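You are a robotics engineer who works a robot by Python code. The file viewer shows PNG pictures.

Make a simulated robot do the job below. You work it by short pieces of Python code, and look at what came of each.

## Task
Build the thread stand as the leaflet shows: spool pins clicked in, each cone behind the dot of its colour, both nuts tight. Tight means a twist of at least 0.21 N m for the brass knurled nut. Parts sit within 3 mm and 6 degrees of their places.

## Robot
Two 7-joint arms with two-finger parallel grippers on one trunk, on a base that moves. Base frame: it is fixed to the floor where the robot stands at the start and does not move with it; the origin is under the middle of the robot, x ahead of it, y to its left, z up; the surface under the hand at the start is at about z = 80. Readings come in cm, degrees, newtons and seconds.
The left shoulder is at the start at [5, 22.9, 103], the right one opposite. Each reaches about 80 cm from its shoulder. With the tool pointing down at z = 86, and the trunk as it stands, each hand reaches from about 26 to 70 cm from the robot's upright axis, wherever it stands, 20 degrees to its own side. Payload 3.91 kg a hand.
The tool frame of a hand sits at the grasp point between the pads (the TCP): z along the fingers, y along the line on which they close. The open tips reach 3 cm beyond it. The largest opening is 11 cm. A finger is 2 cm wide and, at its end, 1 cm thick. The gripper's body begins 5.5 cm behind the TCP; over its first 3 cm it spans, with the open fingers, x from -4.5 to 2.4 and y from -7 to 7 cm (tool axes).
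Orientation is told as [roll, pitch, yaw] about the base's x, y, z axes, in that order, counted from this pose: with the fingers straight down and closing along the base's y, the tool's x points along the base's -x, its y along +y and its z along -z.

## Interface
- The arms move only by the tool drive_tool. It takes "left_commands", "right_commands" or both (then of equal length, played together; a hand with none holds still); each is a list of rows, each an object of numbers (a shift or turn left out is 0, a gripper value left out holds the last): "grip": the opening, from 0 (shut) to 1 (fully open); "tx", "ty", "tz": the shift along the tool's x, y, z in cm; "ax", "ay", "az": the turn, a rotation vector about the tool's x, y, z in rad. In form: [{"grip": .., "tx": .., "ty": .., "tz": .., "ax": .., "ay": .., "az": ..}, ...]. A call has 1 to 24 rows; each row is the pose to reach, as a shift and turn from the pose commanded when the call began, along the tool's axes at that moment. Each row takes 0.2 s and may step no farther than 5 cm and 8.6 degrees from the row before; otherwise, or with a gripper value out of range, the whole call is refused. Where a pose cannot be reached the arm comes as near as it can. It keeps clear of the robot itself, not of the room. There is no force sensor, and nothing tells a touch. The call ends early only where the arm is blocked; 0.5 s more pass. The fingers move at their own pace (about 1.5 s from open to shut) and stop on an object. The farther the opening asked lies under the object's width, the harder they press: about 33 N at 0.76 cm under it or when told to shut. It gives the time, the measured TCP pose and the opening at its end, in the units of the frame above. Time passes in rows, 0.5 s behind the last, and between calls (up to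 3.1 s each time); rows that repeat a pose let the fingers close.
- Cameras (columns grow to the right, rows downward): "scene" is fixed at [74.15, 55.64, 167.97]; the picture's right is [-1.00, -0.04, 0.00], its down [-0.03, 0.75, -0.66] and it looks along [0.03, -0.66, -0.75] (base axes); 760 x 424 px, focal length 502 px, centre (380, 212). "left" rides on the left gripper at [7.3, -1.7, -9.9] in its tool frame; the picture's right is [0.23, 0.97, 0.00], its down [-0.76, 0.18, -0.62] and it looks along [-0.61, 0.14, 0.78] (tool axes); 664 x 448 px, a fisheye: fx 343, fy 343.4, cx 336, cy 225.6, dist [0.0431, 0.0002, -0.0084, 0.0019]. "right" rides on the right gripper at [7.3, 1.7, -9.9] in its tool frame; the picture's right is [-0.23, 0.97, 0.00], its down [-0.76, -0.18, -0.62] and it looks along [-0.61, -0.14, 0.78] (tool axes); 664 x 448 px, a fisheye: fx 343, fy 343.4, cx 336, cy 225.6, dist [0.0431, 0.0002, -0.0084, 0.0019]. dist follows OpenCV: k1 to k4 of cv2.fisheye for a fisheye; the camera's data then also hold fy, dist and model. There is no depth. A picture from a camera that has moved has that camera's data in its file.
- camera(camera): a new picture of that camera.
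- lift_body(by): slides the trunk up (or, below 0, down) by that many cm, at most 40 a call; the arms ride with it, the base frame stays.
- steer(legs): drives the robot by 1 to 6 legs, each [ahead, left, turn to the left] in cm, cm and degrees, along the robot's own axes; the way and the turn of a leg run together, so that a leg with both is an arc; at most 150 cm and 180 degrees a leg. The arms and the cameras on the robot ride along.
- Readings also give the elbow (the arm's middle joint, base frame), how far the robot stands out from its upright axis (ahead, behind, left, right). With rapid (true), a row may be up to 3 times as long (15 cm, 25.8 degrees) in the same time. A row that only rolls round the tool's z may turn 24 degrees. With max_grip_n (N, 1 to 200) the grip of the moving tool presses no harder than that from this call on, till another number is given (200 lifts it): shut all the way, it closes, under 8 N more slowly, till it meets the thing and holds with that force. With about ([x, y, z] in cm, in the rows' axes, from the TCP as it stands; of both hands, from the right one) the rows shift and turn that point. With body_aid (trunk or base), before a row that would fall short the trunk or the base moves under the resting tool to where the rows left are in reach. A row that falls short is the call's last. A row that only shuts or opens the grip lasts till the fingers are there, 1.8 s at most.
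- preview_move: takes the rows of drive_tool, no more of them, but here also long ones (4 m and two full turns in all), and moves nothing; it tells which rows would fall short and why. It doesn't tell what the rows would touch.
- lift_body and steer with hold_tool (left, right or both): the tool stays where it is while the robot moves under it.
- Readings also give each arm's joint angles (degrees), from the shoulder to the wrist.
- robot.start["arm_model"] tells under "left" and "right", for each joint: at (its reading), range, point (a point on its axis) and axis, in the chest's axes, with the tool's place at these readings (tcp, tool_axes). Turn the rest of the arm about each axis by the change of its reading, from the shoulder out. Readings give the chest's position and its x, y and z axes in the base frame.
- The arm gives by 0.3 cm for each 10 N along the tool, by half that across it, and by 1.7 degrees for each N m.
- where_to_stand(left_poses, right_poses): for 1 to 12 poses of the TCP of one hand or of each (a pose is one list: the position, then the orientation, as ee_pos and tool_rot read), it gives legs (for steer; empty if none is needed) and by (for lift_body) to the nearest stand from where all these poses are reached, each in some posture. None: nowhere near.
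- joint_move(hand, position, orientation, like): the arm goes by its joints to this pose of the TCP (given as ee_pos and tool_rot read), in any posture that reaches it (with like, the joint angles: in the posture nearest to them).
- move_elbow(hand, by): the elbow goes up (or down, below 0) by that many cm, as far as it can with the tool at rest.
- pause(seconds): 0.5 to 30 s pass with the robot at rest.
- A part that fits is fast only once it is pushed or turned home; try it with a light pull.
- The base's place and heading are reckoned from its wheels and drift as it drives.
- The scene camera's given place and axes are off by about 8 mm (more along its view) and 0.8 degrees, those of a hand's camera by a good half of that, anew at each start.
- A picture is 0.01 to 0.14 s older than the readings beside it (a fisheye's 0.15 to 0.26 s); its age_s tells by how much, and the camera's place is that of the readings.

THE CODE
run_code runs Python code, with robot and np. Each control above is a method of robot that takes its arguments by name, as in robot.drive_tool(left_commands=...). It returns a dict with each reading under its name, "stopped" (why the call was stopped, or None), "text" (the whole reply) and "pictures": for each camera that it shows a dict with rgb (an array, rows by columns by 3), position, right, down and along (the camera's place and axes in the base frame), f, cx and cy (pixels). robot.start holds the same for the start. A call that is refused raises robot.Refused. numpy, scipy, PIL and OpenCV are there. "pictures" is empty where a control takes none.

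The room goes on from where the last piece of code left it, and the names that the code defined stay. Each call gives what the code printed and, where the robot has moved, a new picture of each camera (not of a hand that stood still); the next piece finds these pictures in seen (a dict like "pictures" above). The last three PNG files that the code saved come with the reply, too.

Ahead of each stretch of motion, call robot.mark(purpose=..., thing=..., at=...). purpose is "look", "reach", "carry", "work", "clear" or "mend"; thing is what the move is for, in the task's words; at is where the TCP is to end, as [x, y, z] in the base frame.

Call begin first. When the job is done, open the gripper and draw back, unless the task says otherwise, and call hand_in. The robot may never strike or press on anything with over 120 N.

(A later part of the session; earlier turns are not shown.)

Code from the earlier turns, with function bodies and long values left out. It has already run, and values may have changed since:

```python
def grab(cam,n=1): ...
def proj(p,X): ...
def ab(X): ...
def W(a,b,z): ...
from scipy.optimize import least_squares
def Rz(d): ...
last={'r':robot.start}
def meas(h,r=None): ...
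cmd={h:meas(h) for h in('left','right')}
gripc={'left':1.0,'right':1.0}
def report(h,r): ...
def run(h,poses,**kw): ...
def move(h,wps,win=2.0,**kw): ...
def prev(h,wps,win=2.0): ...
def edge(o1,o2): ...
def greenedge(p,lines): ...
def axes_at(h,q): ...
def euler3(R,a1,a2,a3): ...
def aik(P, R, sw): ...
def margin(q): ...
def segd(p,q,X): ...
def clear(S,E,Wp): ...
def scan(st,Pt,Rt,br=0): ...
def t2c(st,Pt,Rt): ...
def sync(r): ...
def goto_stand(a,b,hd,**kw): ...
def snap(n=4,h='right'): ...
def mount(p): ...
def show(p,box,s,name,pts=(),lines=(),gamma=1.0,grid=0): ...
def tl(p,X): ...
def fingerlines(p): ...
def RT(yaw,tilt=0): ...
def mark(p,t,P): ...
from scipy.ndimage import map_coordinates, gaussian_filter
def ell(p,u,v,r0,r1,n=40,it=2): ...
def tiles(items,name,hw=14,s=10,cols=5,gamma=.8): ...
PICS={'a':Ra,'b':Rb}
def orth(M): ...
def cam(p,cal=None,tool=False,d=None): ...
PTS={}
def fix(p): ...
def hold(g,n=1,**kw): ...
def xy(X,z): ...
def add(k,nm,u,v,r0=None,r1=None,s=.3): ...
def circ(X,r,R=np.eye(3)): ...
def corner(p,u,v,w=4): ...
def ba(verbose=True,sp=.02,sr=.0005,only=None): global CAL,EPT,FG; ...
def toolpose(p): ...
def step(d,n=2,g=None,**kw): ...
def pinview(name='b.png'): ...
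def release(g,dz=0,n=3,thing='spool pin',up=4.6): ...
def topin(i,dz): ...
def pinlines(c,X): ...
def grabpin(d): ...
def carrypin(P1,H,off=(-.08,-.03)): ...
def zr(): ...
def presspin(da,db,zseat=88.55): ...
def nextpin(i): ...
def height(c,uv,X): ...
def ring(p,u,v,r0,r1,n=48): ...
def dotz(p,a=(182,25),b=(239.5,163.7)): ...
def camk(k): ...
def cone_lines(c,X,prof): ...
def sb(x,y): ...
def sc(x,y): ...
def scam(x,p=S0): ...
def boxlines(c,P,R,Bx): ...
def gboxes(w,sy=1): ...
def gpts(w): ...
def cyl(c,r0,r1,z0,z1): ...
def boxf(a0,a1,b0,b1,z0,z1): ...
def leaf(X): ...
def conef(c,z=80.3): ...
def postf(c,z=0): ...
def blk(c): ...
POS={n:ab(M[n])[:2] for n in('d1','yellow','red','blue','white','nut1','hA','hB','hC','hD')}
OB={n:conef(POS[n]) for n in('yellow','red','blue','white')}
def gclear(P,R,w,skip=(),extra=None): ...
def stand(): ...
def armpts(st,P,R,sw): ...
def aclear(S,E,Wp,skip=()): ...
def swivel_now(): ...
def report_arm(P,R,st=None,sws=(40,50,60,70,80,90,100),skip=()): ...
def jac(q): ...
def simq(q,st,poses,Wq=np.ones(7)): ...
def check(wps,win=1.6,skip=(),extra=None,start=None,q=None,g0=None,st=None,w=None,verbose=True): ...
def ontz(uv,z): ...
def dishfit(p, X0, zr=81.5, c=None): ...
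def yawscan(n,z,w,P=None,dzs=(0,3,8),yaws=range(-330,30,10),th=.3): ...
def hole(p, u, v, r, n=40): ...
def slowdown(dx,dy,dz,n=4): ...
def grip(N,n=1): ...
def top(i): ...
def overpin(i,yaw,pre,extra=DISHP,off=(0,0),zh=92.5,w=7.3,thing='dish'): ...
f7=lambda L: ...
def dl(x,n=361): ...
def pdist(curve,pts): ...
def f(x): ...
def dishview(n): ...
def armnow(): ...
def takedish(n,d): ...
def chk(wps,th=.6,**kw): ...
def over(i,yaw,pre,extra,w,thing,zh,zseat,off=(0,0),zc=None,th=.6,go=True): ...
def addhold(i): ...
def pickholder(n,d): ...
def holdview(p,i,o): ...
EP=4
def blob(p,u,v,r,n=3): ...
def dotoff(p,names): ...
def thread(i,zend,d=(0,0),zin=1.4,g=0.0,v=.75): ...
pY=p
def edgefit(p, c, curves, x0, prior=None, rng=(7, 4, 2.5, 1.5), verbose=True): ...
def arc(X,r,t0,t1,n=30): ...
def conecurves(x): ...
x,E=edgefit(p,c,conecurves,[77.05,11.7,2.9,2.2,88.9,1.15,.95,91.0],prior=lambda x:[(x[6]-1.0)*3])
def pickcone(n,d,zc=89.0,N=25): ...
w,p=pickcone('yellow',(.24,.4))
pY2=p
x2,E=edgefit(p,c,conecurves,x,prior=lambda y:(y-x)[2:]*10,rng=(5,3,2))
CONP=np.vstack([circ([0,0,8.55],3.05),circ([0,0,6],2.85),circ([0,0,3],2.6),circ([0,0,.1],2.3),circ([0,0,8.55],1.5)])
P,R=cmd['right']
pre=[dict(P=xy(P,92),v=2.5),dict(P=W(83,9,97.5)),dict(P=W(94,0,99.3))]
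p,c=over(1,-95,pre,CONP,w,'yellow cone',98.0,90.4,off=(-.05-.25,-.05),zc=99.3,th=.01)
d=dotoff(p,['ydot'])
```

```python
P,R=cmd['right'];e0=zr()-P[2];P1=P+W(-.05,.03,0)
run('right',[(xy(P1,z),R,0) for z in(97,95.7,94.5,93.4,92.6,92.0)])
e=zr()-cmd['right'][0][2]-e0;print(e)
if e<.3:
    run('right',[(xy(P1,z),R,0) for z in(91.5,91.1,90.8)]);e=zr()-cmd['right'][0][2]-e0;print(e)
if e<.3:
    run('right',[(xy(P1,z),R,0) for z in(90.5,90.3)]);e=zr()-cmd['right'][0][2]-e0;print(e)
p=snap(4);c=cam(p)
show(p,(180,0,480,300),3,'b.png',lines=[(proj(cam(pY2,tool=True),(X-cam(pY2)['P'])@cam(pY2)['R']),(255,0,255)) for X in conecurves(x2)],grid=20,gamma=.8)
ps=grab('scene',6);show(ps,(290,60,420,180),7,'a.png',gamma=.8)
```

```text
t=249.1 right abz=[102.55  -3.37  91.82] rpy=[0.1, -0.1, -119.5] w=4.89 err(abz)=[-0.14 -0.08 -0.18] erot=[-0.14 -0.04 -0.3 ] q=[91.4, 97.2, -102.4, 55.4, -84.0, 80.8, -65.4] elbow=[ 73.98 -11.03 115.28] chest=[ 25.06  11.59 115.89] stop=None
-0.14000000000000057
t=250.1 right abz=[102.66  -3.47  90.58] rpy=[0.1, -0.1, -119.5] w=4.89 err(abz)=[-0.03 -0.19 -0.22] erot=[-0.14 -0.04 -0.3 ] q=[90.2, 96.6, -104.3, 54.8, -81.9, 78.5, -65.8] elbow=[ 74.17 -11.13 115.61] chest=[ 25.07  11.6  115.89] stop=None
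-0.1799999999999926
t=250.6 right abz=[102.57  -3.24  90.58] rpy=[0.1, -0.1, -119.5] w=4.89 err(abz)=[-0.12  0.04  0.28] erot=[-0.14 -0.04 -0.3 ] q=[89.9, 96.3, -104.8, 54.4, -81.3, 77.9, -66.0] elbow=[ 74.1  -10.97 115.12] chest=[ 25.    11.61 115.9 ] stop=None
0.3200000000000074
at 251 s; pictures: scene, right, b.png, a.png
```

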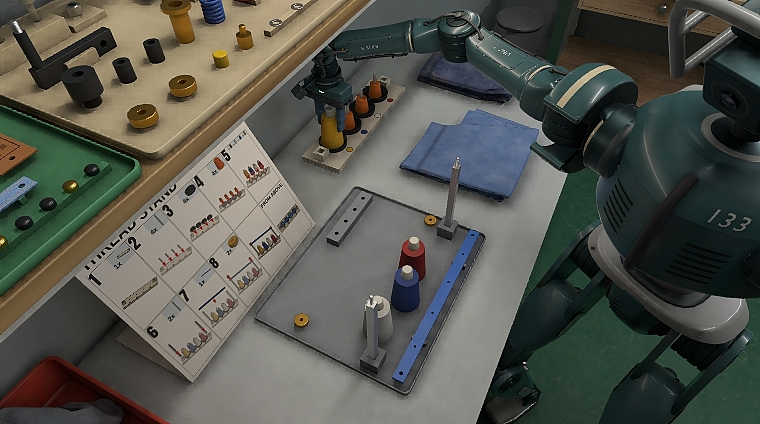

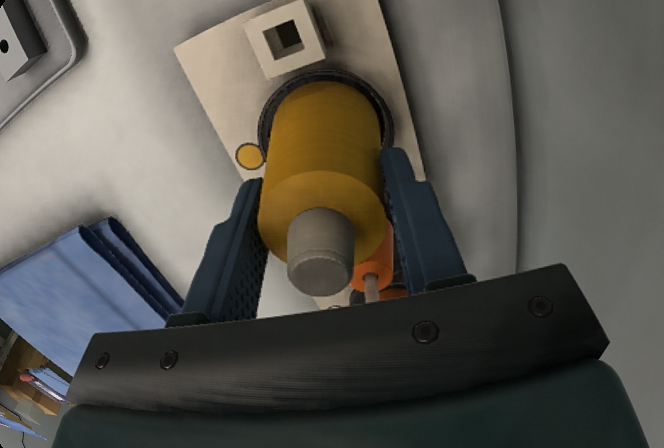

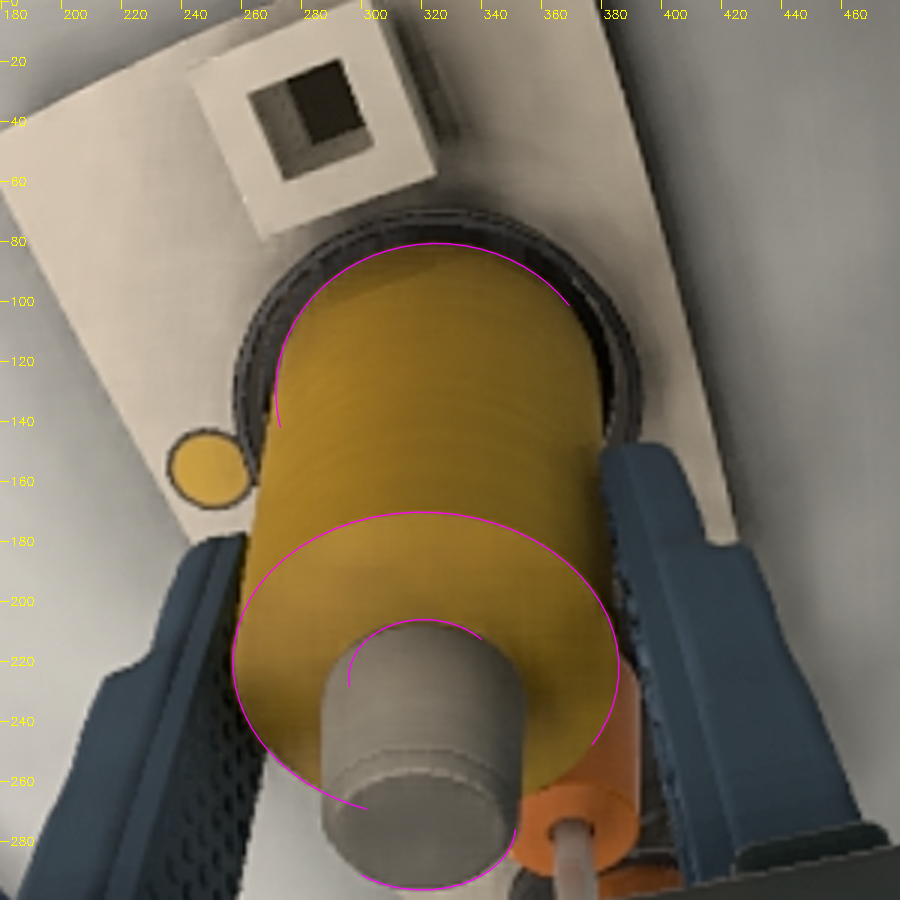

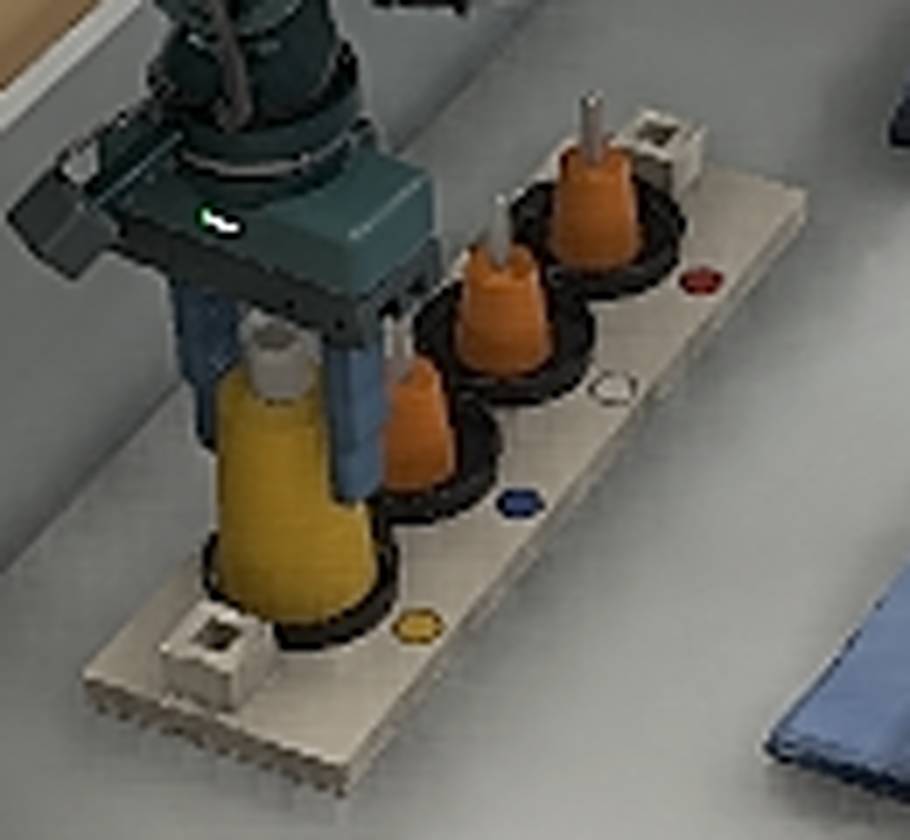

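```python
def conef2(c,z): return [cyl(c,3.05,2.3,z,z+8.45),cyl(c,1.2,1.05,z+8.4,z+10.9)]
def addcone(i): OB['cone%d'%i]=conef2(ab(PTS['h%d'%i])[:2],81.9);OB.pop('hold%d'%i,None);OB.pop('pin%d'%i,None)
addcone(1)
for n in('blue','white','red'):OB[n]=conef2(POS[n],80.25)
cmd['right']=(cmd['right'][0]+W(-.15,-.1,0),cmd['right'][1])
P,R=cmd['right']
wp=[dict(P=xy(P,96.5),g=.68,v=3.5),dict(P=W(94,4,98.5)),dict(P=W(76,26,98),R=RT(-90)),dict(P=W(*POS['blue'],97),v=3),dict(P=W(*POS['blue'],93.3),v=2)]
o=chk(wp,g0=.68,th=.5);chk(wp,g0=.68,skip=['cone1'],th=1.2)
check([dict(P=W(*POS['blue'],89))],**o,skip=['blue'])
```

```text
19 rows; hand (1.17, 'cone1', 0) arm (7.2, 'wall', 0) joint margin (21, 4) reach 55.9 end q [ 89.  68. -96. 126. -95.  84.  29.] elbow [ 78.6   3.5 115.4]
19 rows; hand (2.15, 'blue', 18) arm (7.2, 'wall', 0) joint margin (21, 4) reach 55.9 end q [ 89.  68. -96. 126. -95.  84.  29.] elbow [ 78.6   3.5 115.4]
3 rows; hand (3.64, 'red', 2) arm (8.3, 'post2', 2) joint margin (32, 0) reach 32.2 end q [  84.   67.  -99.  124. -101.   79.   30.] elbow [ 78.6   4.  114.1]
at 251 s; pictures: none, as the robot has not moved
```

```python
run('right',release(.68,.2,n=2,thing='yellow cone',up=6))
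mark('reach','blue cone',W(*POS['blue'],89))
move('right',wp,win=1.6)
def conelook(n,pos=None):
    p=snap(6);c=cam(p);print(ab(c['P']));pos=POS[n] if pos is None else pos
    g=np.array([3.03,2.29,88.55,1.0,.9,90.95])
    cur=lambda x:conecurves(x)[:2]
    x,E=edgefit(p,c,lambda y:cur([*y,*g]),pos,rng=(9,6,3,2))
    show(p,(0,0,664,448),2,'a.png',lines=[proj(c,X) for X in conecurves([*x,*g])],grid=50,gamma=.7);print('d',x-ab(c['P'])[:2]);p['ep']=EP;PICS['L'+n]=p
    return x-ab(c['P'])[:2]
d=conelook('blue')
```

```text
t=251.2 right abz=[102.49  -3.2   90.28] rpy=[0.1, -0.1, -119.5] w=7.47 err(abz)=[-0.06  0.18 -0.22] erot=[-0.14 -0.04 -0.3 ] q=[89.8, 96.4, -104.8, 54.5, -81.2, 77.8, -65.9] elbow=[ 74.1  -10.97 115.12] chest=[ 25.03  11.6  115.88] stop=None
t=255.3 right abz=[65.78 30.54 93.21] rpy=[0.1, 0.1, -114.2] w=7.47 err(abz)=[ 0.03  0.02 -0.09] erot=[ 0.05 -0.13 -0.  ] q=[90.0, 68.1, -97.5, 125.4, -94.5, 83.9, 29.3] elbow=[ 78.35   3.82 115.51] chest=[ 25.04  11.61 115.83] stop=None
[65.78 30.56 93.17]
fit [65.58 30.53] med res 0.31
d [-0.2  -0.03]
at 255 s; pictures: scene, right, a.png
```

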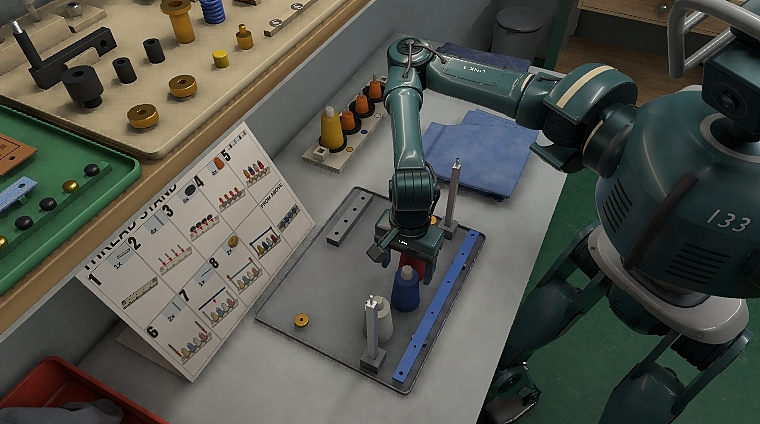

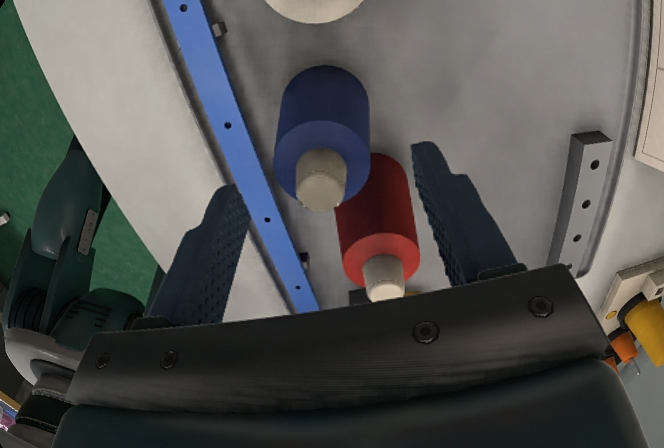

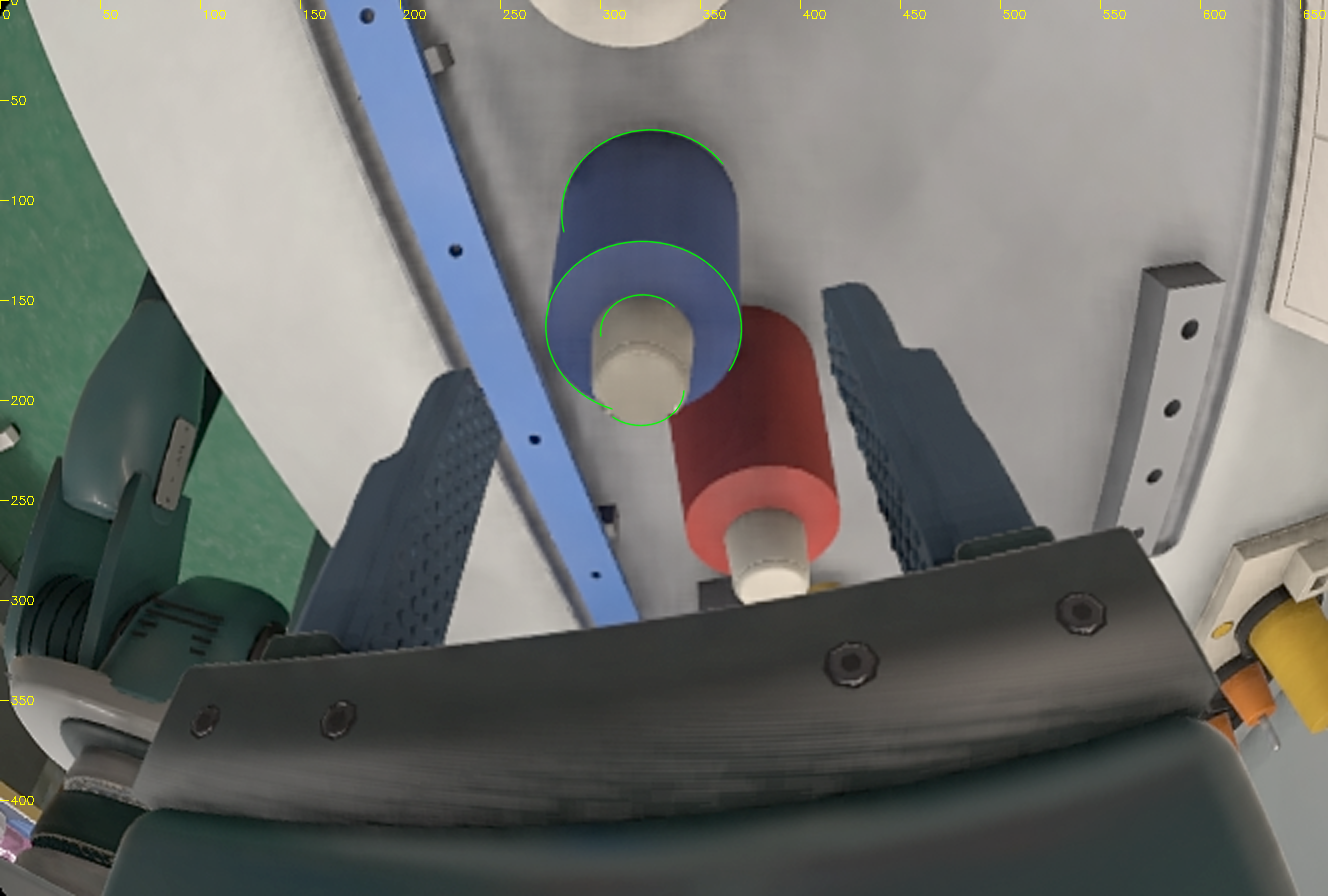

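```python
def conein(p):
    c=cam(p,tool=True);cy=cam(pY2)
    base=[(X-cy['P'])@cy['R'] for X in conecurves(x2)[:2]]
    y,E=edgefit(p,c,lambda y:[base[0]+[y[0],y[1],0],base[1]+[y[2],y[3],0]],[0,0,0,0],rng=(6,4,2))
    o0=(W(*x2[:2],80.25)-cy['P'])@cy['R']
    show(p,(180,0,480,300),3,'b.png',lines=[proj(c,base[0]+[y[0],y[1],0]),proj(c,base[1]+[y[2],y[3],0])],grid=20,gamma=.7)
    return o0+[y[0],y[1],0]
w,p=pickcone('blue',d);o=conein(p);print(o)
if not 4.6<w<5.2 or np.hypot(*o[:2])>.5: raise RuntimeError('grasp')
P,R=cmd['right']
pre=[dict(P=xy(P,94.5),v=2.5),dict(P=W(74,30,98.5)),dict(P=W(92,-6,99.3)),dict(P=W(97,-11,99.3))]
p,c=over(2,-95,pre,CONP,w,'blue cone',98.0,90.5,off=(o[0]-.12,o[1]+.12),zc=99.3,th=.7)
o=conein(p);d=dotoff(p,['ydot'])
print('pin top',ab(top(2))+d,'cone bottom',ab(c['P']+c['R']@o))
```

```text
t=256.5 right abz=[65.58 30.62 88.95] rpy=[0.1, 0.1, -114.2] w=7.47 err(abz)=[ 0.02  0.13 -0.05] erot=[ 0.05 -0.13 -0.  ] q=[86.8, 66.8, -102.7, 124.0, -100.1, 77.7, 30.1] elbow=[ 78.94   4.33 114.44] chest=[ 25.04  11.61 115.82] stop=None
t=257.9 right abz=[65.59 30.62 88.93] rpy=[0.1, 0.1, -114.2] w=4.77 err(abz)=[ 0.04  0.13 -0.07] erot=[ 0.05 -0.13 -0.  ] q=[86.7, 66.8, -102.7, 124.0, -100.1, 77.7, 30.1] elbow=[ 78.94   4.33 114.44] chest=[ 25.05  11.6  115.82] stop=None
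4.77 [65.64 30.59 88.79]
fit [-0.01  0.01  0.02  0.01] med res 0.2
[-0.1  -0.09  8.51]
20 rows; hand (1.0, 'red', 0) arm (7.1, 'wall', 18) joint margin (16, 12) reach 57.5 end q [ 98. 102. -91.  47. -96.  94. -78.] elbow [ 72.7 -13.2 115.2]
t=262.4 right abz=[102.7  -11.4   97.86] rpy=[0.0, -0.1, -119.0] w=4.76 err(abz)=[ 0.09 -0.06 -0.14] erot=[-0.09  0.05  0.2 ] q=[94.0, 101.3, -88.7, 46.9, -94.1, 93.2, -78.0] elbow=[ 72.47 -13.16 115.33] chest=[ 25.03  11.53 115.64] stop=None
[102.67 -11.41  97.76]
fit [-0.01  0.    0.02  0.01] med res 0.21
ydot [230.51  19.17] 525 402 [0.28 0.11]
pin top [102.9  -11.45  88.66] cone bottom [102.59 -11.46  89.25]
at 262 s; pictures: scene, right, a.png, b.png
```

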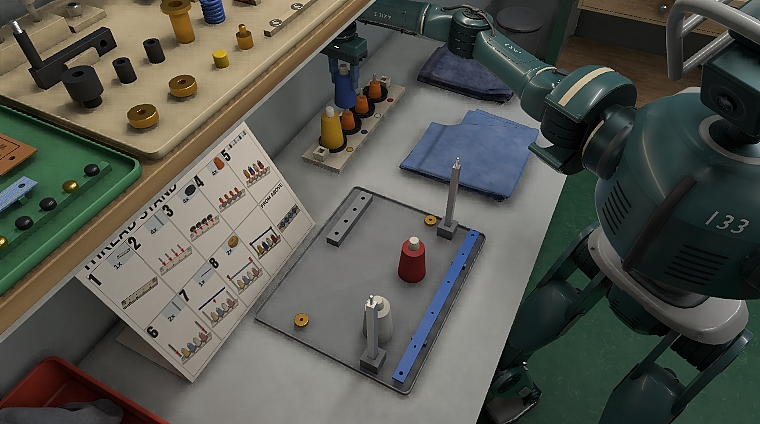

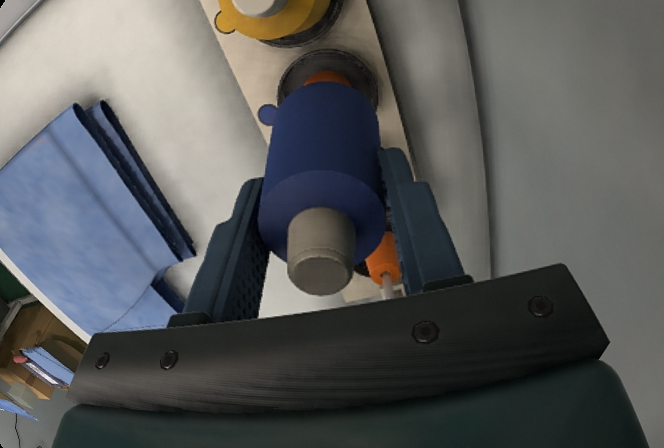

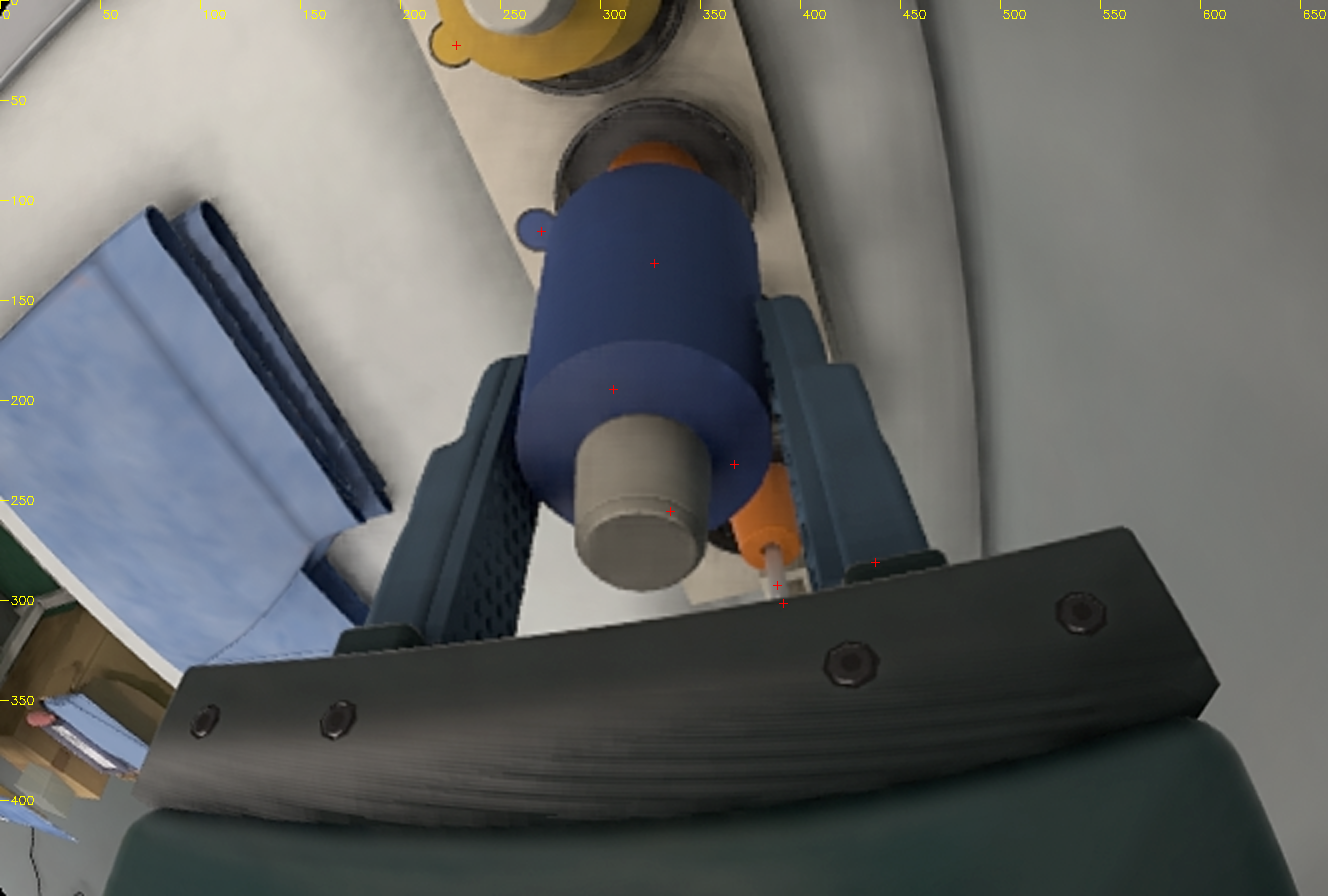

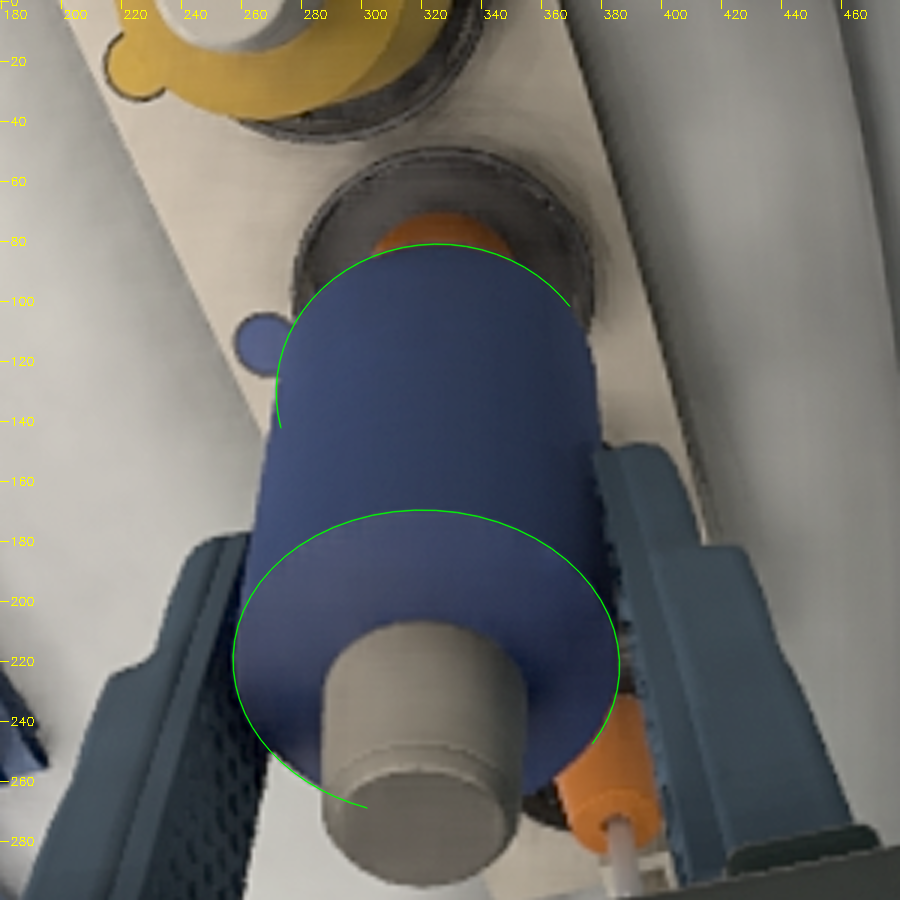

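```python
def seatcone(d,zs=90.45):
    P,R=cmd['right'];e0=zr()-P[2];P1=P+W(*d,0)
    run('right',[(xy(P1,z),R,0) for z in(97,95.7,94.4,93.2,92.2,91.4,90.9,zs+.1,zs)])
    print('e',zr()-zs-e0)
    p=snap(4);conein(p)
    ps=grab('scene',6);show(ps,(290,60,420,180),7,'a.png',gamma=.8)
seatcone((0,-.08))
```

```text
t=264.3 right abz=[102.6  -11.35  90.42] rpy=[0.1, -0.1, -119.0] w=4.76 err(abz)=[-0.01  0.07 -0.03] erot=[-0.14 -0.04  0.2 ] q=[91.1, 100.0, -106.6, 45.5, -79.1, 78.7, -78.9] elbow=[ 72.89 -12.65 114.93] chest=[ 24.99  11.54 115.65] stop=None
e 0.10999999999999943
fit [-0.02 -0.01  0.02  0.01] med res 0.23
at 264 s; pictures: scene, right, b.png, a.png
```

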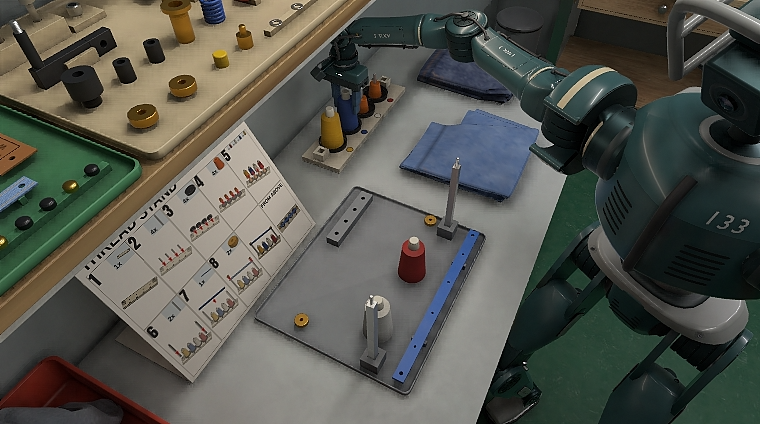

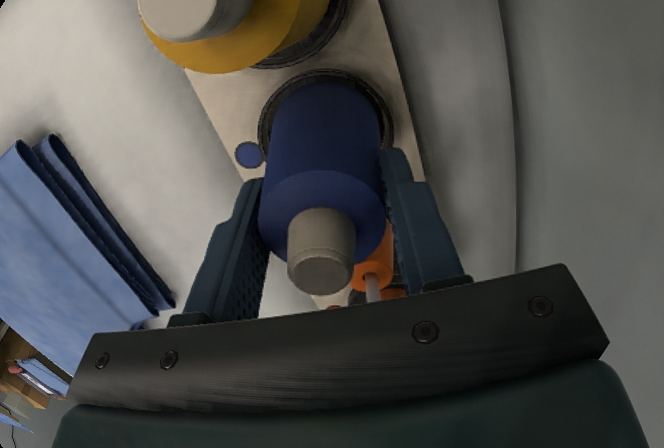

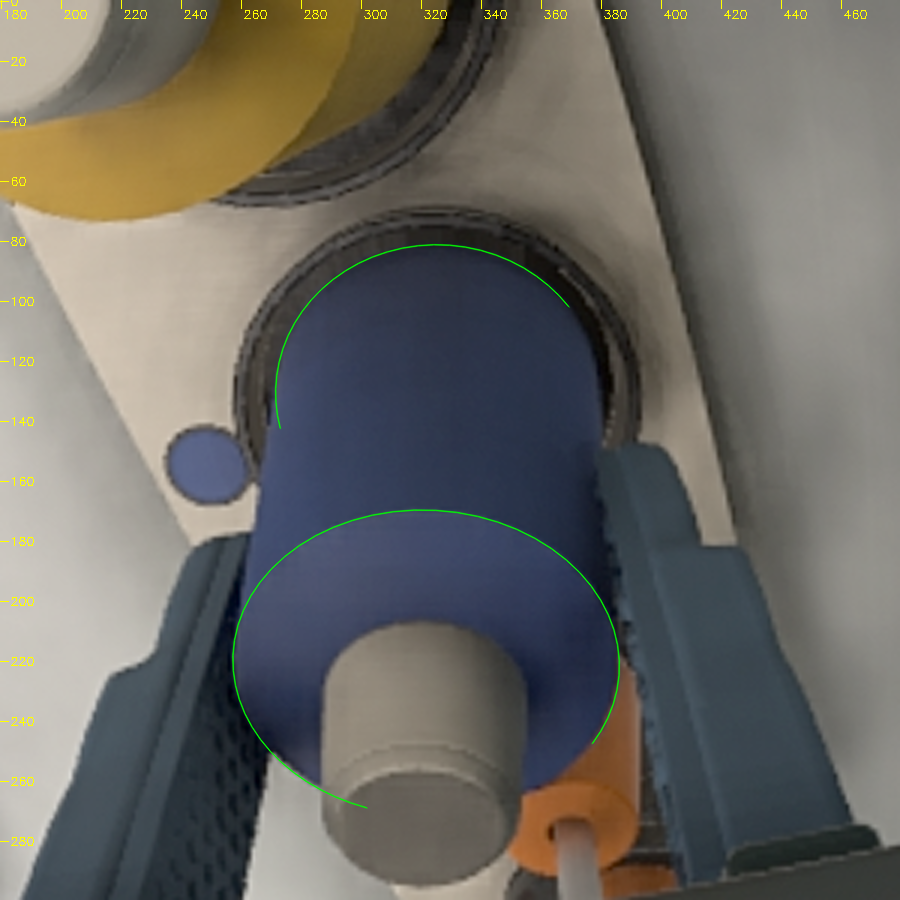

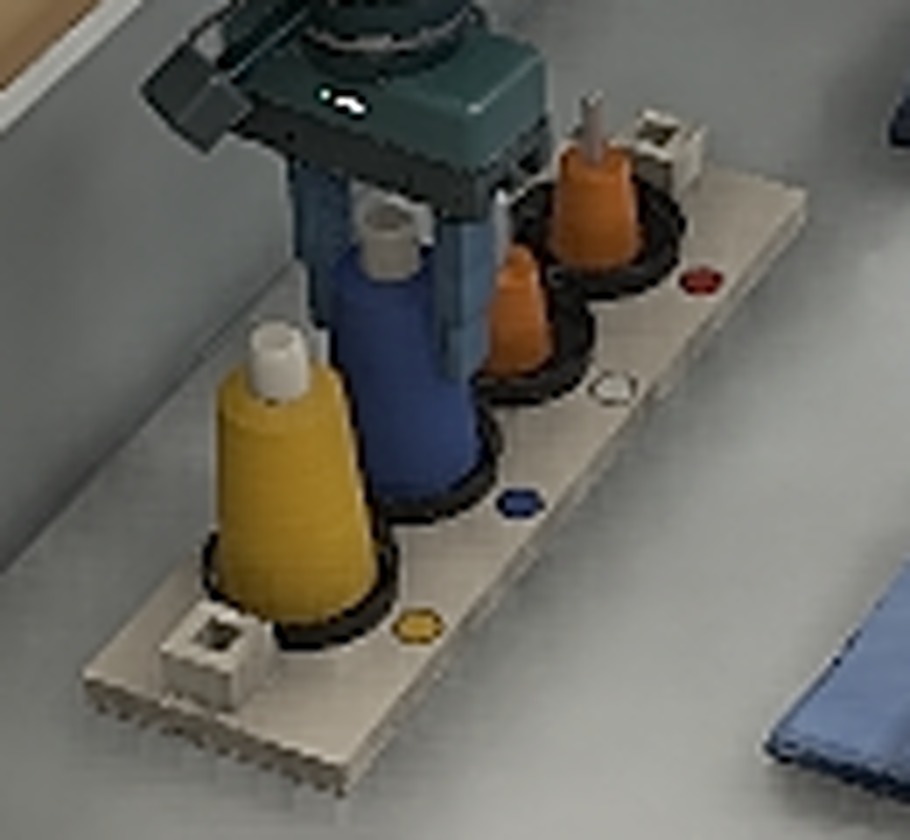

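```python
addcone(2)
P,R=cmd['right']
wp=[dict(P=xy(P,96.5),g=.68,v=3.5),dict(P=W(94,-4,98.5)),dict(P=W(76,30,98),R=RT(-100)),dict(P=W(67.45,38.85,97),v=3),dict(P=W(67.45,38.85,93.3),v=2)]
o=chk(wp,g0=.68,th=.5);chk(wp,g0=.68,skip=['cone2','white'],th=1.8)
check([dict(P=W(67.45,38.85,89))],**o,skip=['white'])
run('right',release(.68,0,n=2,thing='blue cone',up=6))
mark('reach','white cone',W(*POS['white'],89))
move('right',wp,win=1.6)
d=conelook('white')
```

```text
22 rows; hand (1.21, 'cone2', 0) arm (7.1, 'wall', 0) joint margin (21, 5) reach 57.7 end q [ 87.  55. -92. 108. -93.  86.  35.] elbow [ 78.1  10.8 114.4]
22 rows; hand (2.81, 'cone1', 4) arm (7.1, 'wall', 0) joint margin (21, 5) reach 57.7 end q [ 87.  55. -92. 108. -93.  86.  35.] elbow [ 78.1  10.8 114.4]
3 rows; hand (2.32, 'post1', 2) arm (4.1, 'post1', 2) joint margin (30, 0) reach 39.9 end q [ 82.  54. -94. 106. -97.  81.  35.] elbow [ 78.   11.1 112.8]
t=265.3 right abz=[102.56 -11.34  90.19] rpy=[0.0, -0.1, -119.0] w=7.42 err(abz)=[-0.05  0.08 -0.26] erot=[-0.09  0.05  0.2 ] q=[91.1, 100.0, -107.0, 45.5, -78.8, 78.4, -78.9] elbow=[ 73.07 -12.66 114.79] chest=[ 25.02  11.53 115.64] stop=None
t=270.2 right abz=[67.6  39.   93.13] rpy=[-0.2, -0.1, -124.1] w=7.42 err(abz)=[ 0.15  0.15 -0.17] erot=[0.03 0.22 0.1 ] q=[91.0, 54.5, -97.4, 107.1, -91.3, 83.5, 34.4] elbow=[ 78.21  10.81 115.47] chest=[ 25.02  11.53 115.69] stop=None
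[67.58 38.98 93.08]
fit [67.47 38.98] med res 0.29
d [-0.12 -0.  ]
at 270 s; pictures: scene, right, a.png
```

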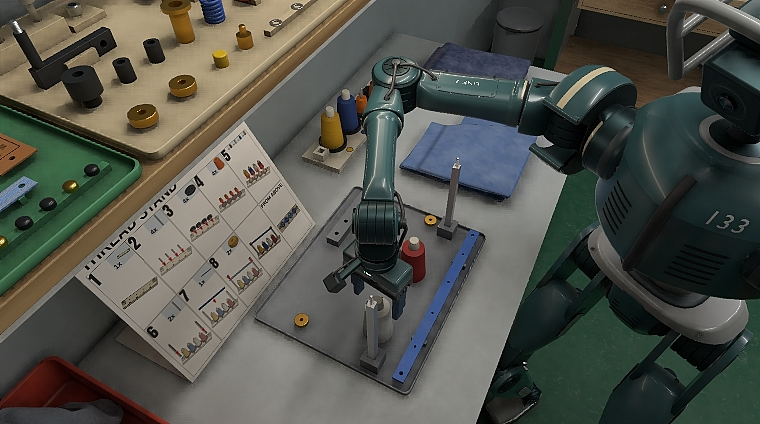

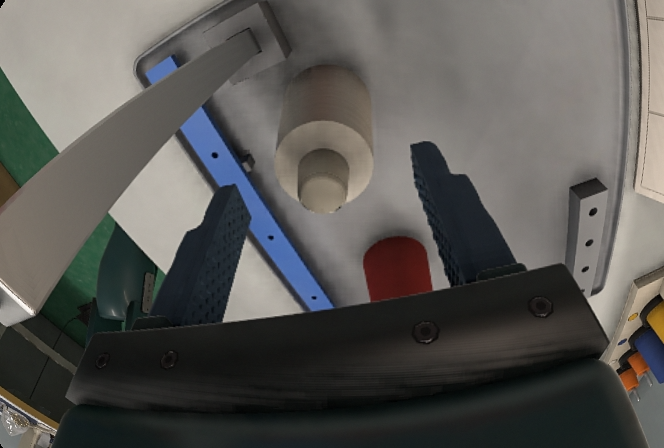

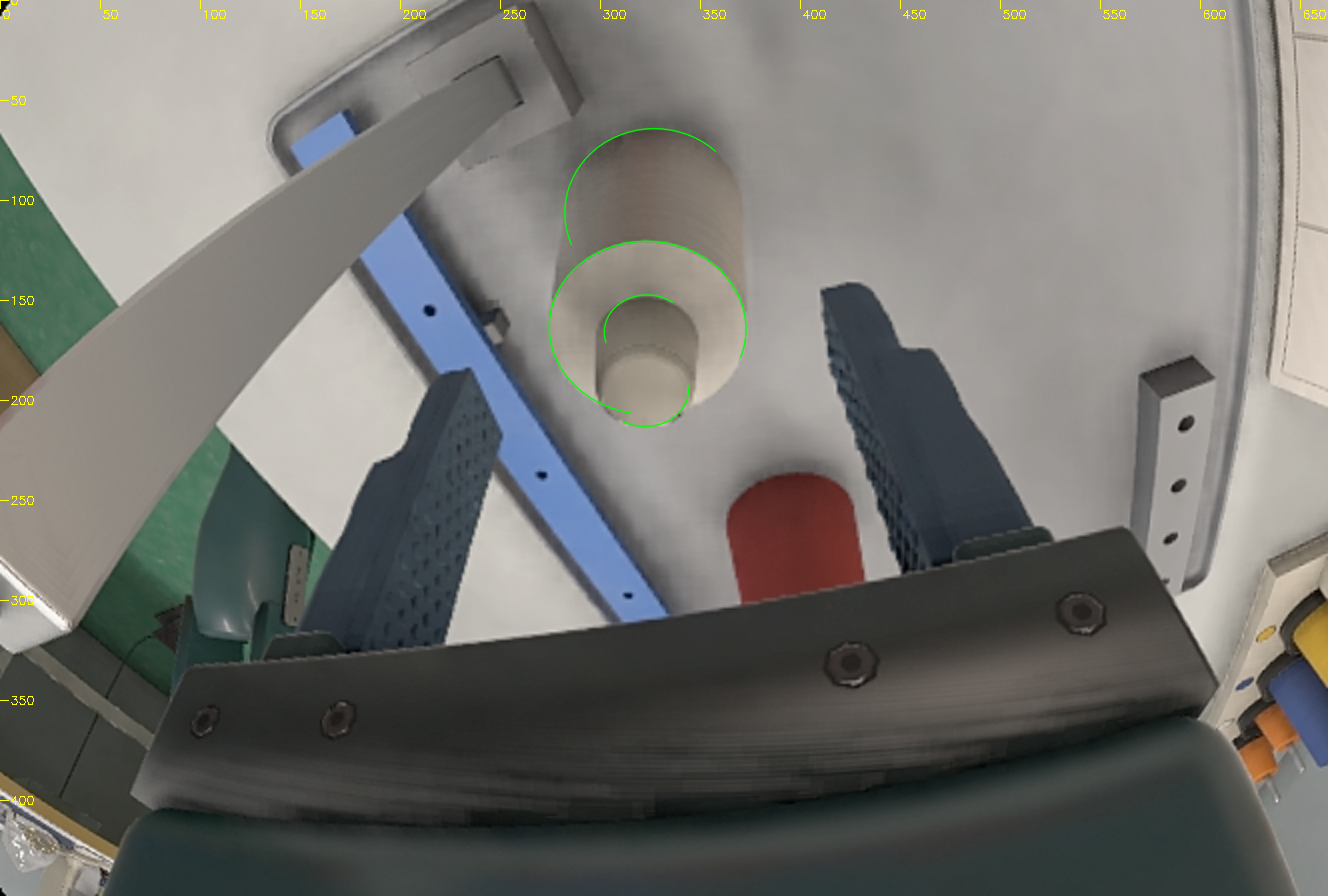

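```python
p=PICS['Lwhite'];c=cam(p)
def sq(X,h,ang=0): return np.array([X+Rz(ang)@W(sa*h,sb*h,0) for sa,sb in((1,1),(1,-1),(-1,-1),(-1,1),(1,1))])
def dense(X,n=12): return np.vstack([np.linspace(X[i],X[i+1],n) for i in range(len(X)-1)])
def postlines(c,B,T,h=.7,ang=0):
    b,t=sq(B,h,ang),sq(T,h,ang);return [proj(c,dense(b)),proj(c,dense(t))]+[proj(c,np.linspace(b[i],t[i],30)) for i in range(4)]
show(p,(0,0,332,448),3,'a.png',lines=postlines(c,W(*POS['post1'],83.1),W(*POS['post1'],100.4)),grid=50,gamma=.7)
P,R=cmd['right']
st0=stand()
o=check([dict(P=xy(P,89))],skip=['white'])
w1=[dict(P=xy(P,92),v=2.5),dict(P=W(75,34,97.5)),dict(P=W(92,-2,99.3),R=RT(-95))]
o=check(w1,**o,skip=['white','rim'],w=4.8,extra=CONP)
st=(25.25,-4.4,61.6,115.7);dd=W(st[0]-st0[0],st[1]-st0[1],0)
o=check([dict(P=xy(top(3),99.3)),dict(P=xy(top(3),90.5),v=1.2)],start=(o['start'][0]+dd,o['start'][1]),q=o['q'],g0=0,st=st,skip=['white','hold3','pin3','dish3','plate'],w=4.8,extra=CONP)
```

```text
3 rows; hand (2.32, 'post1', 2) arm (4.1, 'post1', 2) joint margin (33, 0) reach 39.9 end q [  87.   54. -100.  106.  -96.   79.   35.] elbow [ 78.   11.4 114.2]
15 rows; hand (1.73, 'post1blk', 0) arm (4.6, 'post1', 0) joint margin (16, 14) reach 45.1 end q [ 99. 116. -89.  93. -93.  99. -47.] elbow [ 67.4 -18.7 113.9]
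12 rows; hand (1.2, 'dish4', 10) arm (6.9, 'wall', 4) joint margin (17, 0) reach 56.0 end q [  93.   97. -106.   55.  -82.   79.  -66.] elbow [ 74.2 -27.2 115.1]
at 270 s; pictures: a.png
```

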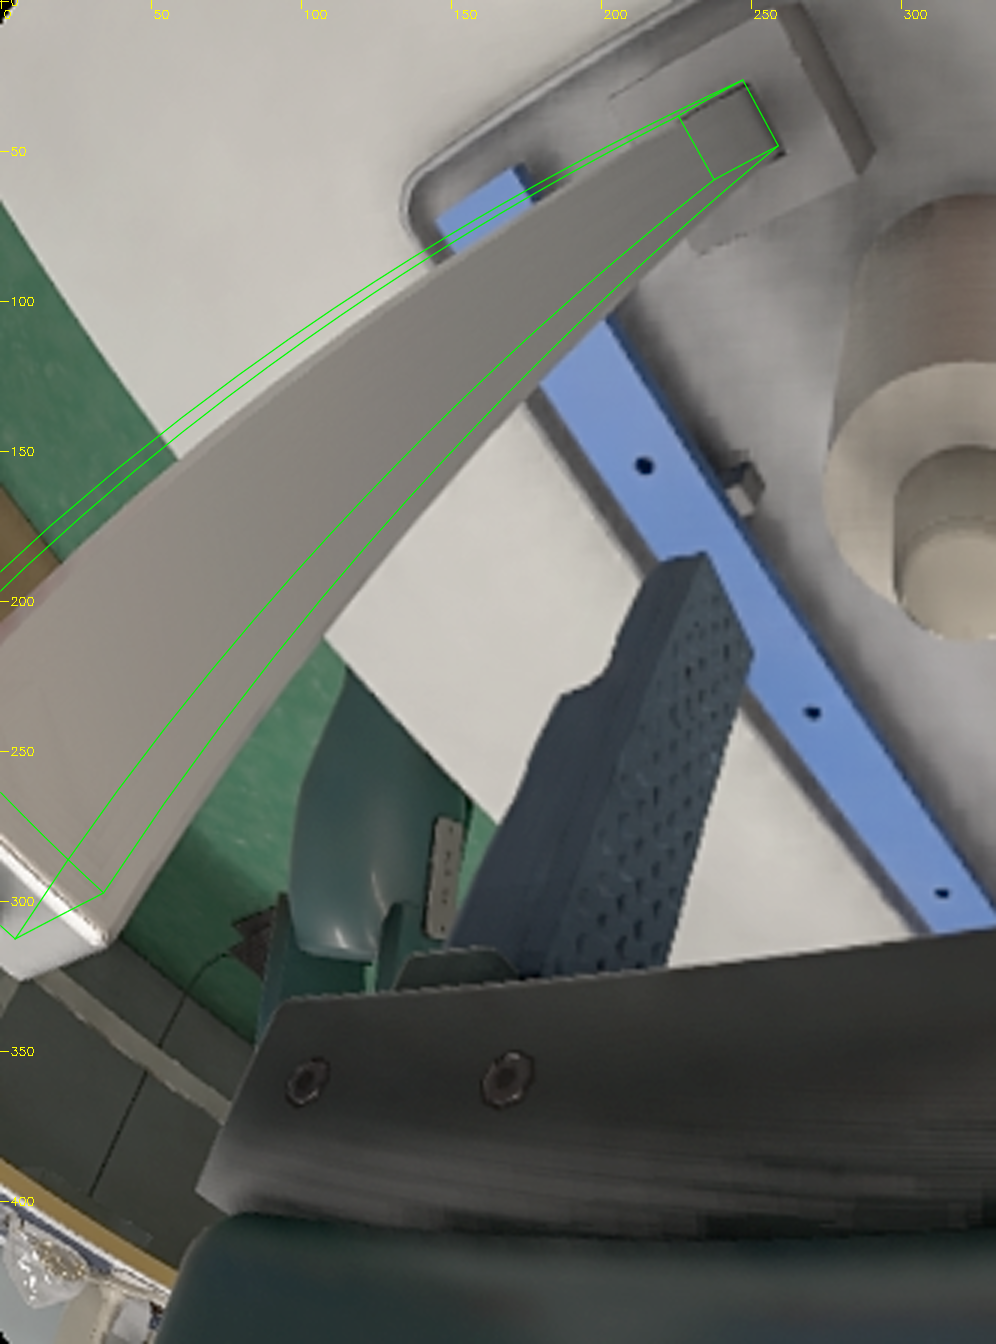

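```python
w,p=pickcone('white',d);p['ep']=4;PICS['Gwhite']=p;o=conein(p);print(o)
if not 4.6<w<5.2 or np.hypot(*o[:2])>.5: raise RuntimeError('grasp')
P,R=cmd['right']
w1=[dict(P=xy(P,92),v=2.5),dict(P=W(75,34,97.5)),dict(P=W(92,-2,99.3),R=RT(-95))]
chk(w1,skip=['rim'],w=4.8,extra=CONP,th=1)
mark('carry','white cone',xy(top(3),90.5))
move('right',w1,win=1.6)
Rold=cmd['right'][1];h0=last['r']['robot x, y, heading'][2]
r=goto_stand(25.2,-4.3,61.6);report('right',r);EP=5
p,c=over(3,-95,[],CONP,w,'white cone',98.0,90.5,off=(o[0],o[1]),zc=99.3,th=.7)
o=conein(p)
```

```text
t=271.3 right abz=[67.38 38.87 88.94] rpy=[-0.2, -0.1, -124.1] w=7.42 err(abz)=[ 0.04  0.03 -0.06] erot=[0.03 0.22 0.1 ] q=[86.2, 53.4, -99.2, 105.8, -95.5, 78.8, 34.8] elbow=[ 77.94  11.08 114.19] chest=[ 25.02  11.53 115.69] stop=None
t=272.5 right abz=[67.42 38.94 88.99] rpy=[-0.2, 0.0, -124.1] w=4.9 err(abz)=[ 0.09  0.09 -0.01] erot=[0.11 0.17 0.1 ] q=[86.2, 53.6, -99.2, 105.9, -95.5, 78.8, 34.7] elbow=[ 77.71  11.61 113.84] chest=[ 25.02  11.53 115.69] stop=None
4.9 [67.37 38.91 88.89]
fit [0.02 0.07 0.03 0.01] med res 0.34
[-0.06 -0.03  8.51]
15 rows; hand (1.73, 'post1blk', 0) arm (4.6, 'post1', 0) joint margin (17, 12) reach 45.1 end q [ 98. 116. -89.  93. -93.  98. -47.] elbow [ 67.4 -18.7 114.1]
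t=275.9 right abz=[92.03 -2.14 99.24] rpy=[0.0, 0.1, -119.0] w=4.9 err(abz)=[ 0.03 -0.14 -0.06] erot=[ 0.09 -0.05  0.2 ] q=[99.4, 116.0, -90.4, 92.3, -93.6, 98.2, -47.3] elbow=[ 67.25 -19.03 114.3 ] chest=[ 25.08  11.56 115.86] stop=None
stand [25.12 -4.39] 61.900000000000006 None
t=277.6 right abz=[ 92.27 -18.27  99.28] rpy=[0.0, 0.1, -119.1] w=4.9 err(abz)=[0. 0. 0.] erot=[0. 0. 0.] q=[99.3, 115.9, -90.4, 92.4, -93.7, 98.2, -47.2] elbow=[ 67.49 -34.96 114.3 ] chest=[ 25.29  -4.58 115.97] stop=None
6 rows; hand (2.56, 'cone2', 5) arm (6.9, 'wall', 4) joint margin (17, 0) reach 55.8 end q [ 98.  98. -93.  56. -94.  93. -66.] elbow [ 73.9 -27.5 115.5]
t=279.1 right abz=[102.85 -19.52  97.96] rpy=[0.0, 0.1, -119.0] w=4.9 err(abz)=[ 0.04  0.02 -0.04] erot=[ 0.09 -0.05  0.2 ] q=[94.9, 97.9, -91.6, 56.1, -92.3, 92.4, -65.3] elbow=[ 74.12 -27.79 115.8 ] chest=[ 25.29  -4.6  115.97] stop=None
[102.82 -19.59  97.8 ]
fit [0.01 0.03 0.03 0.01] med res 0.33
at 279 s; pictures: scene, right, left, a.png, b.png
```

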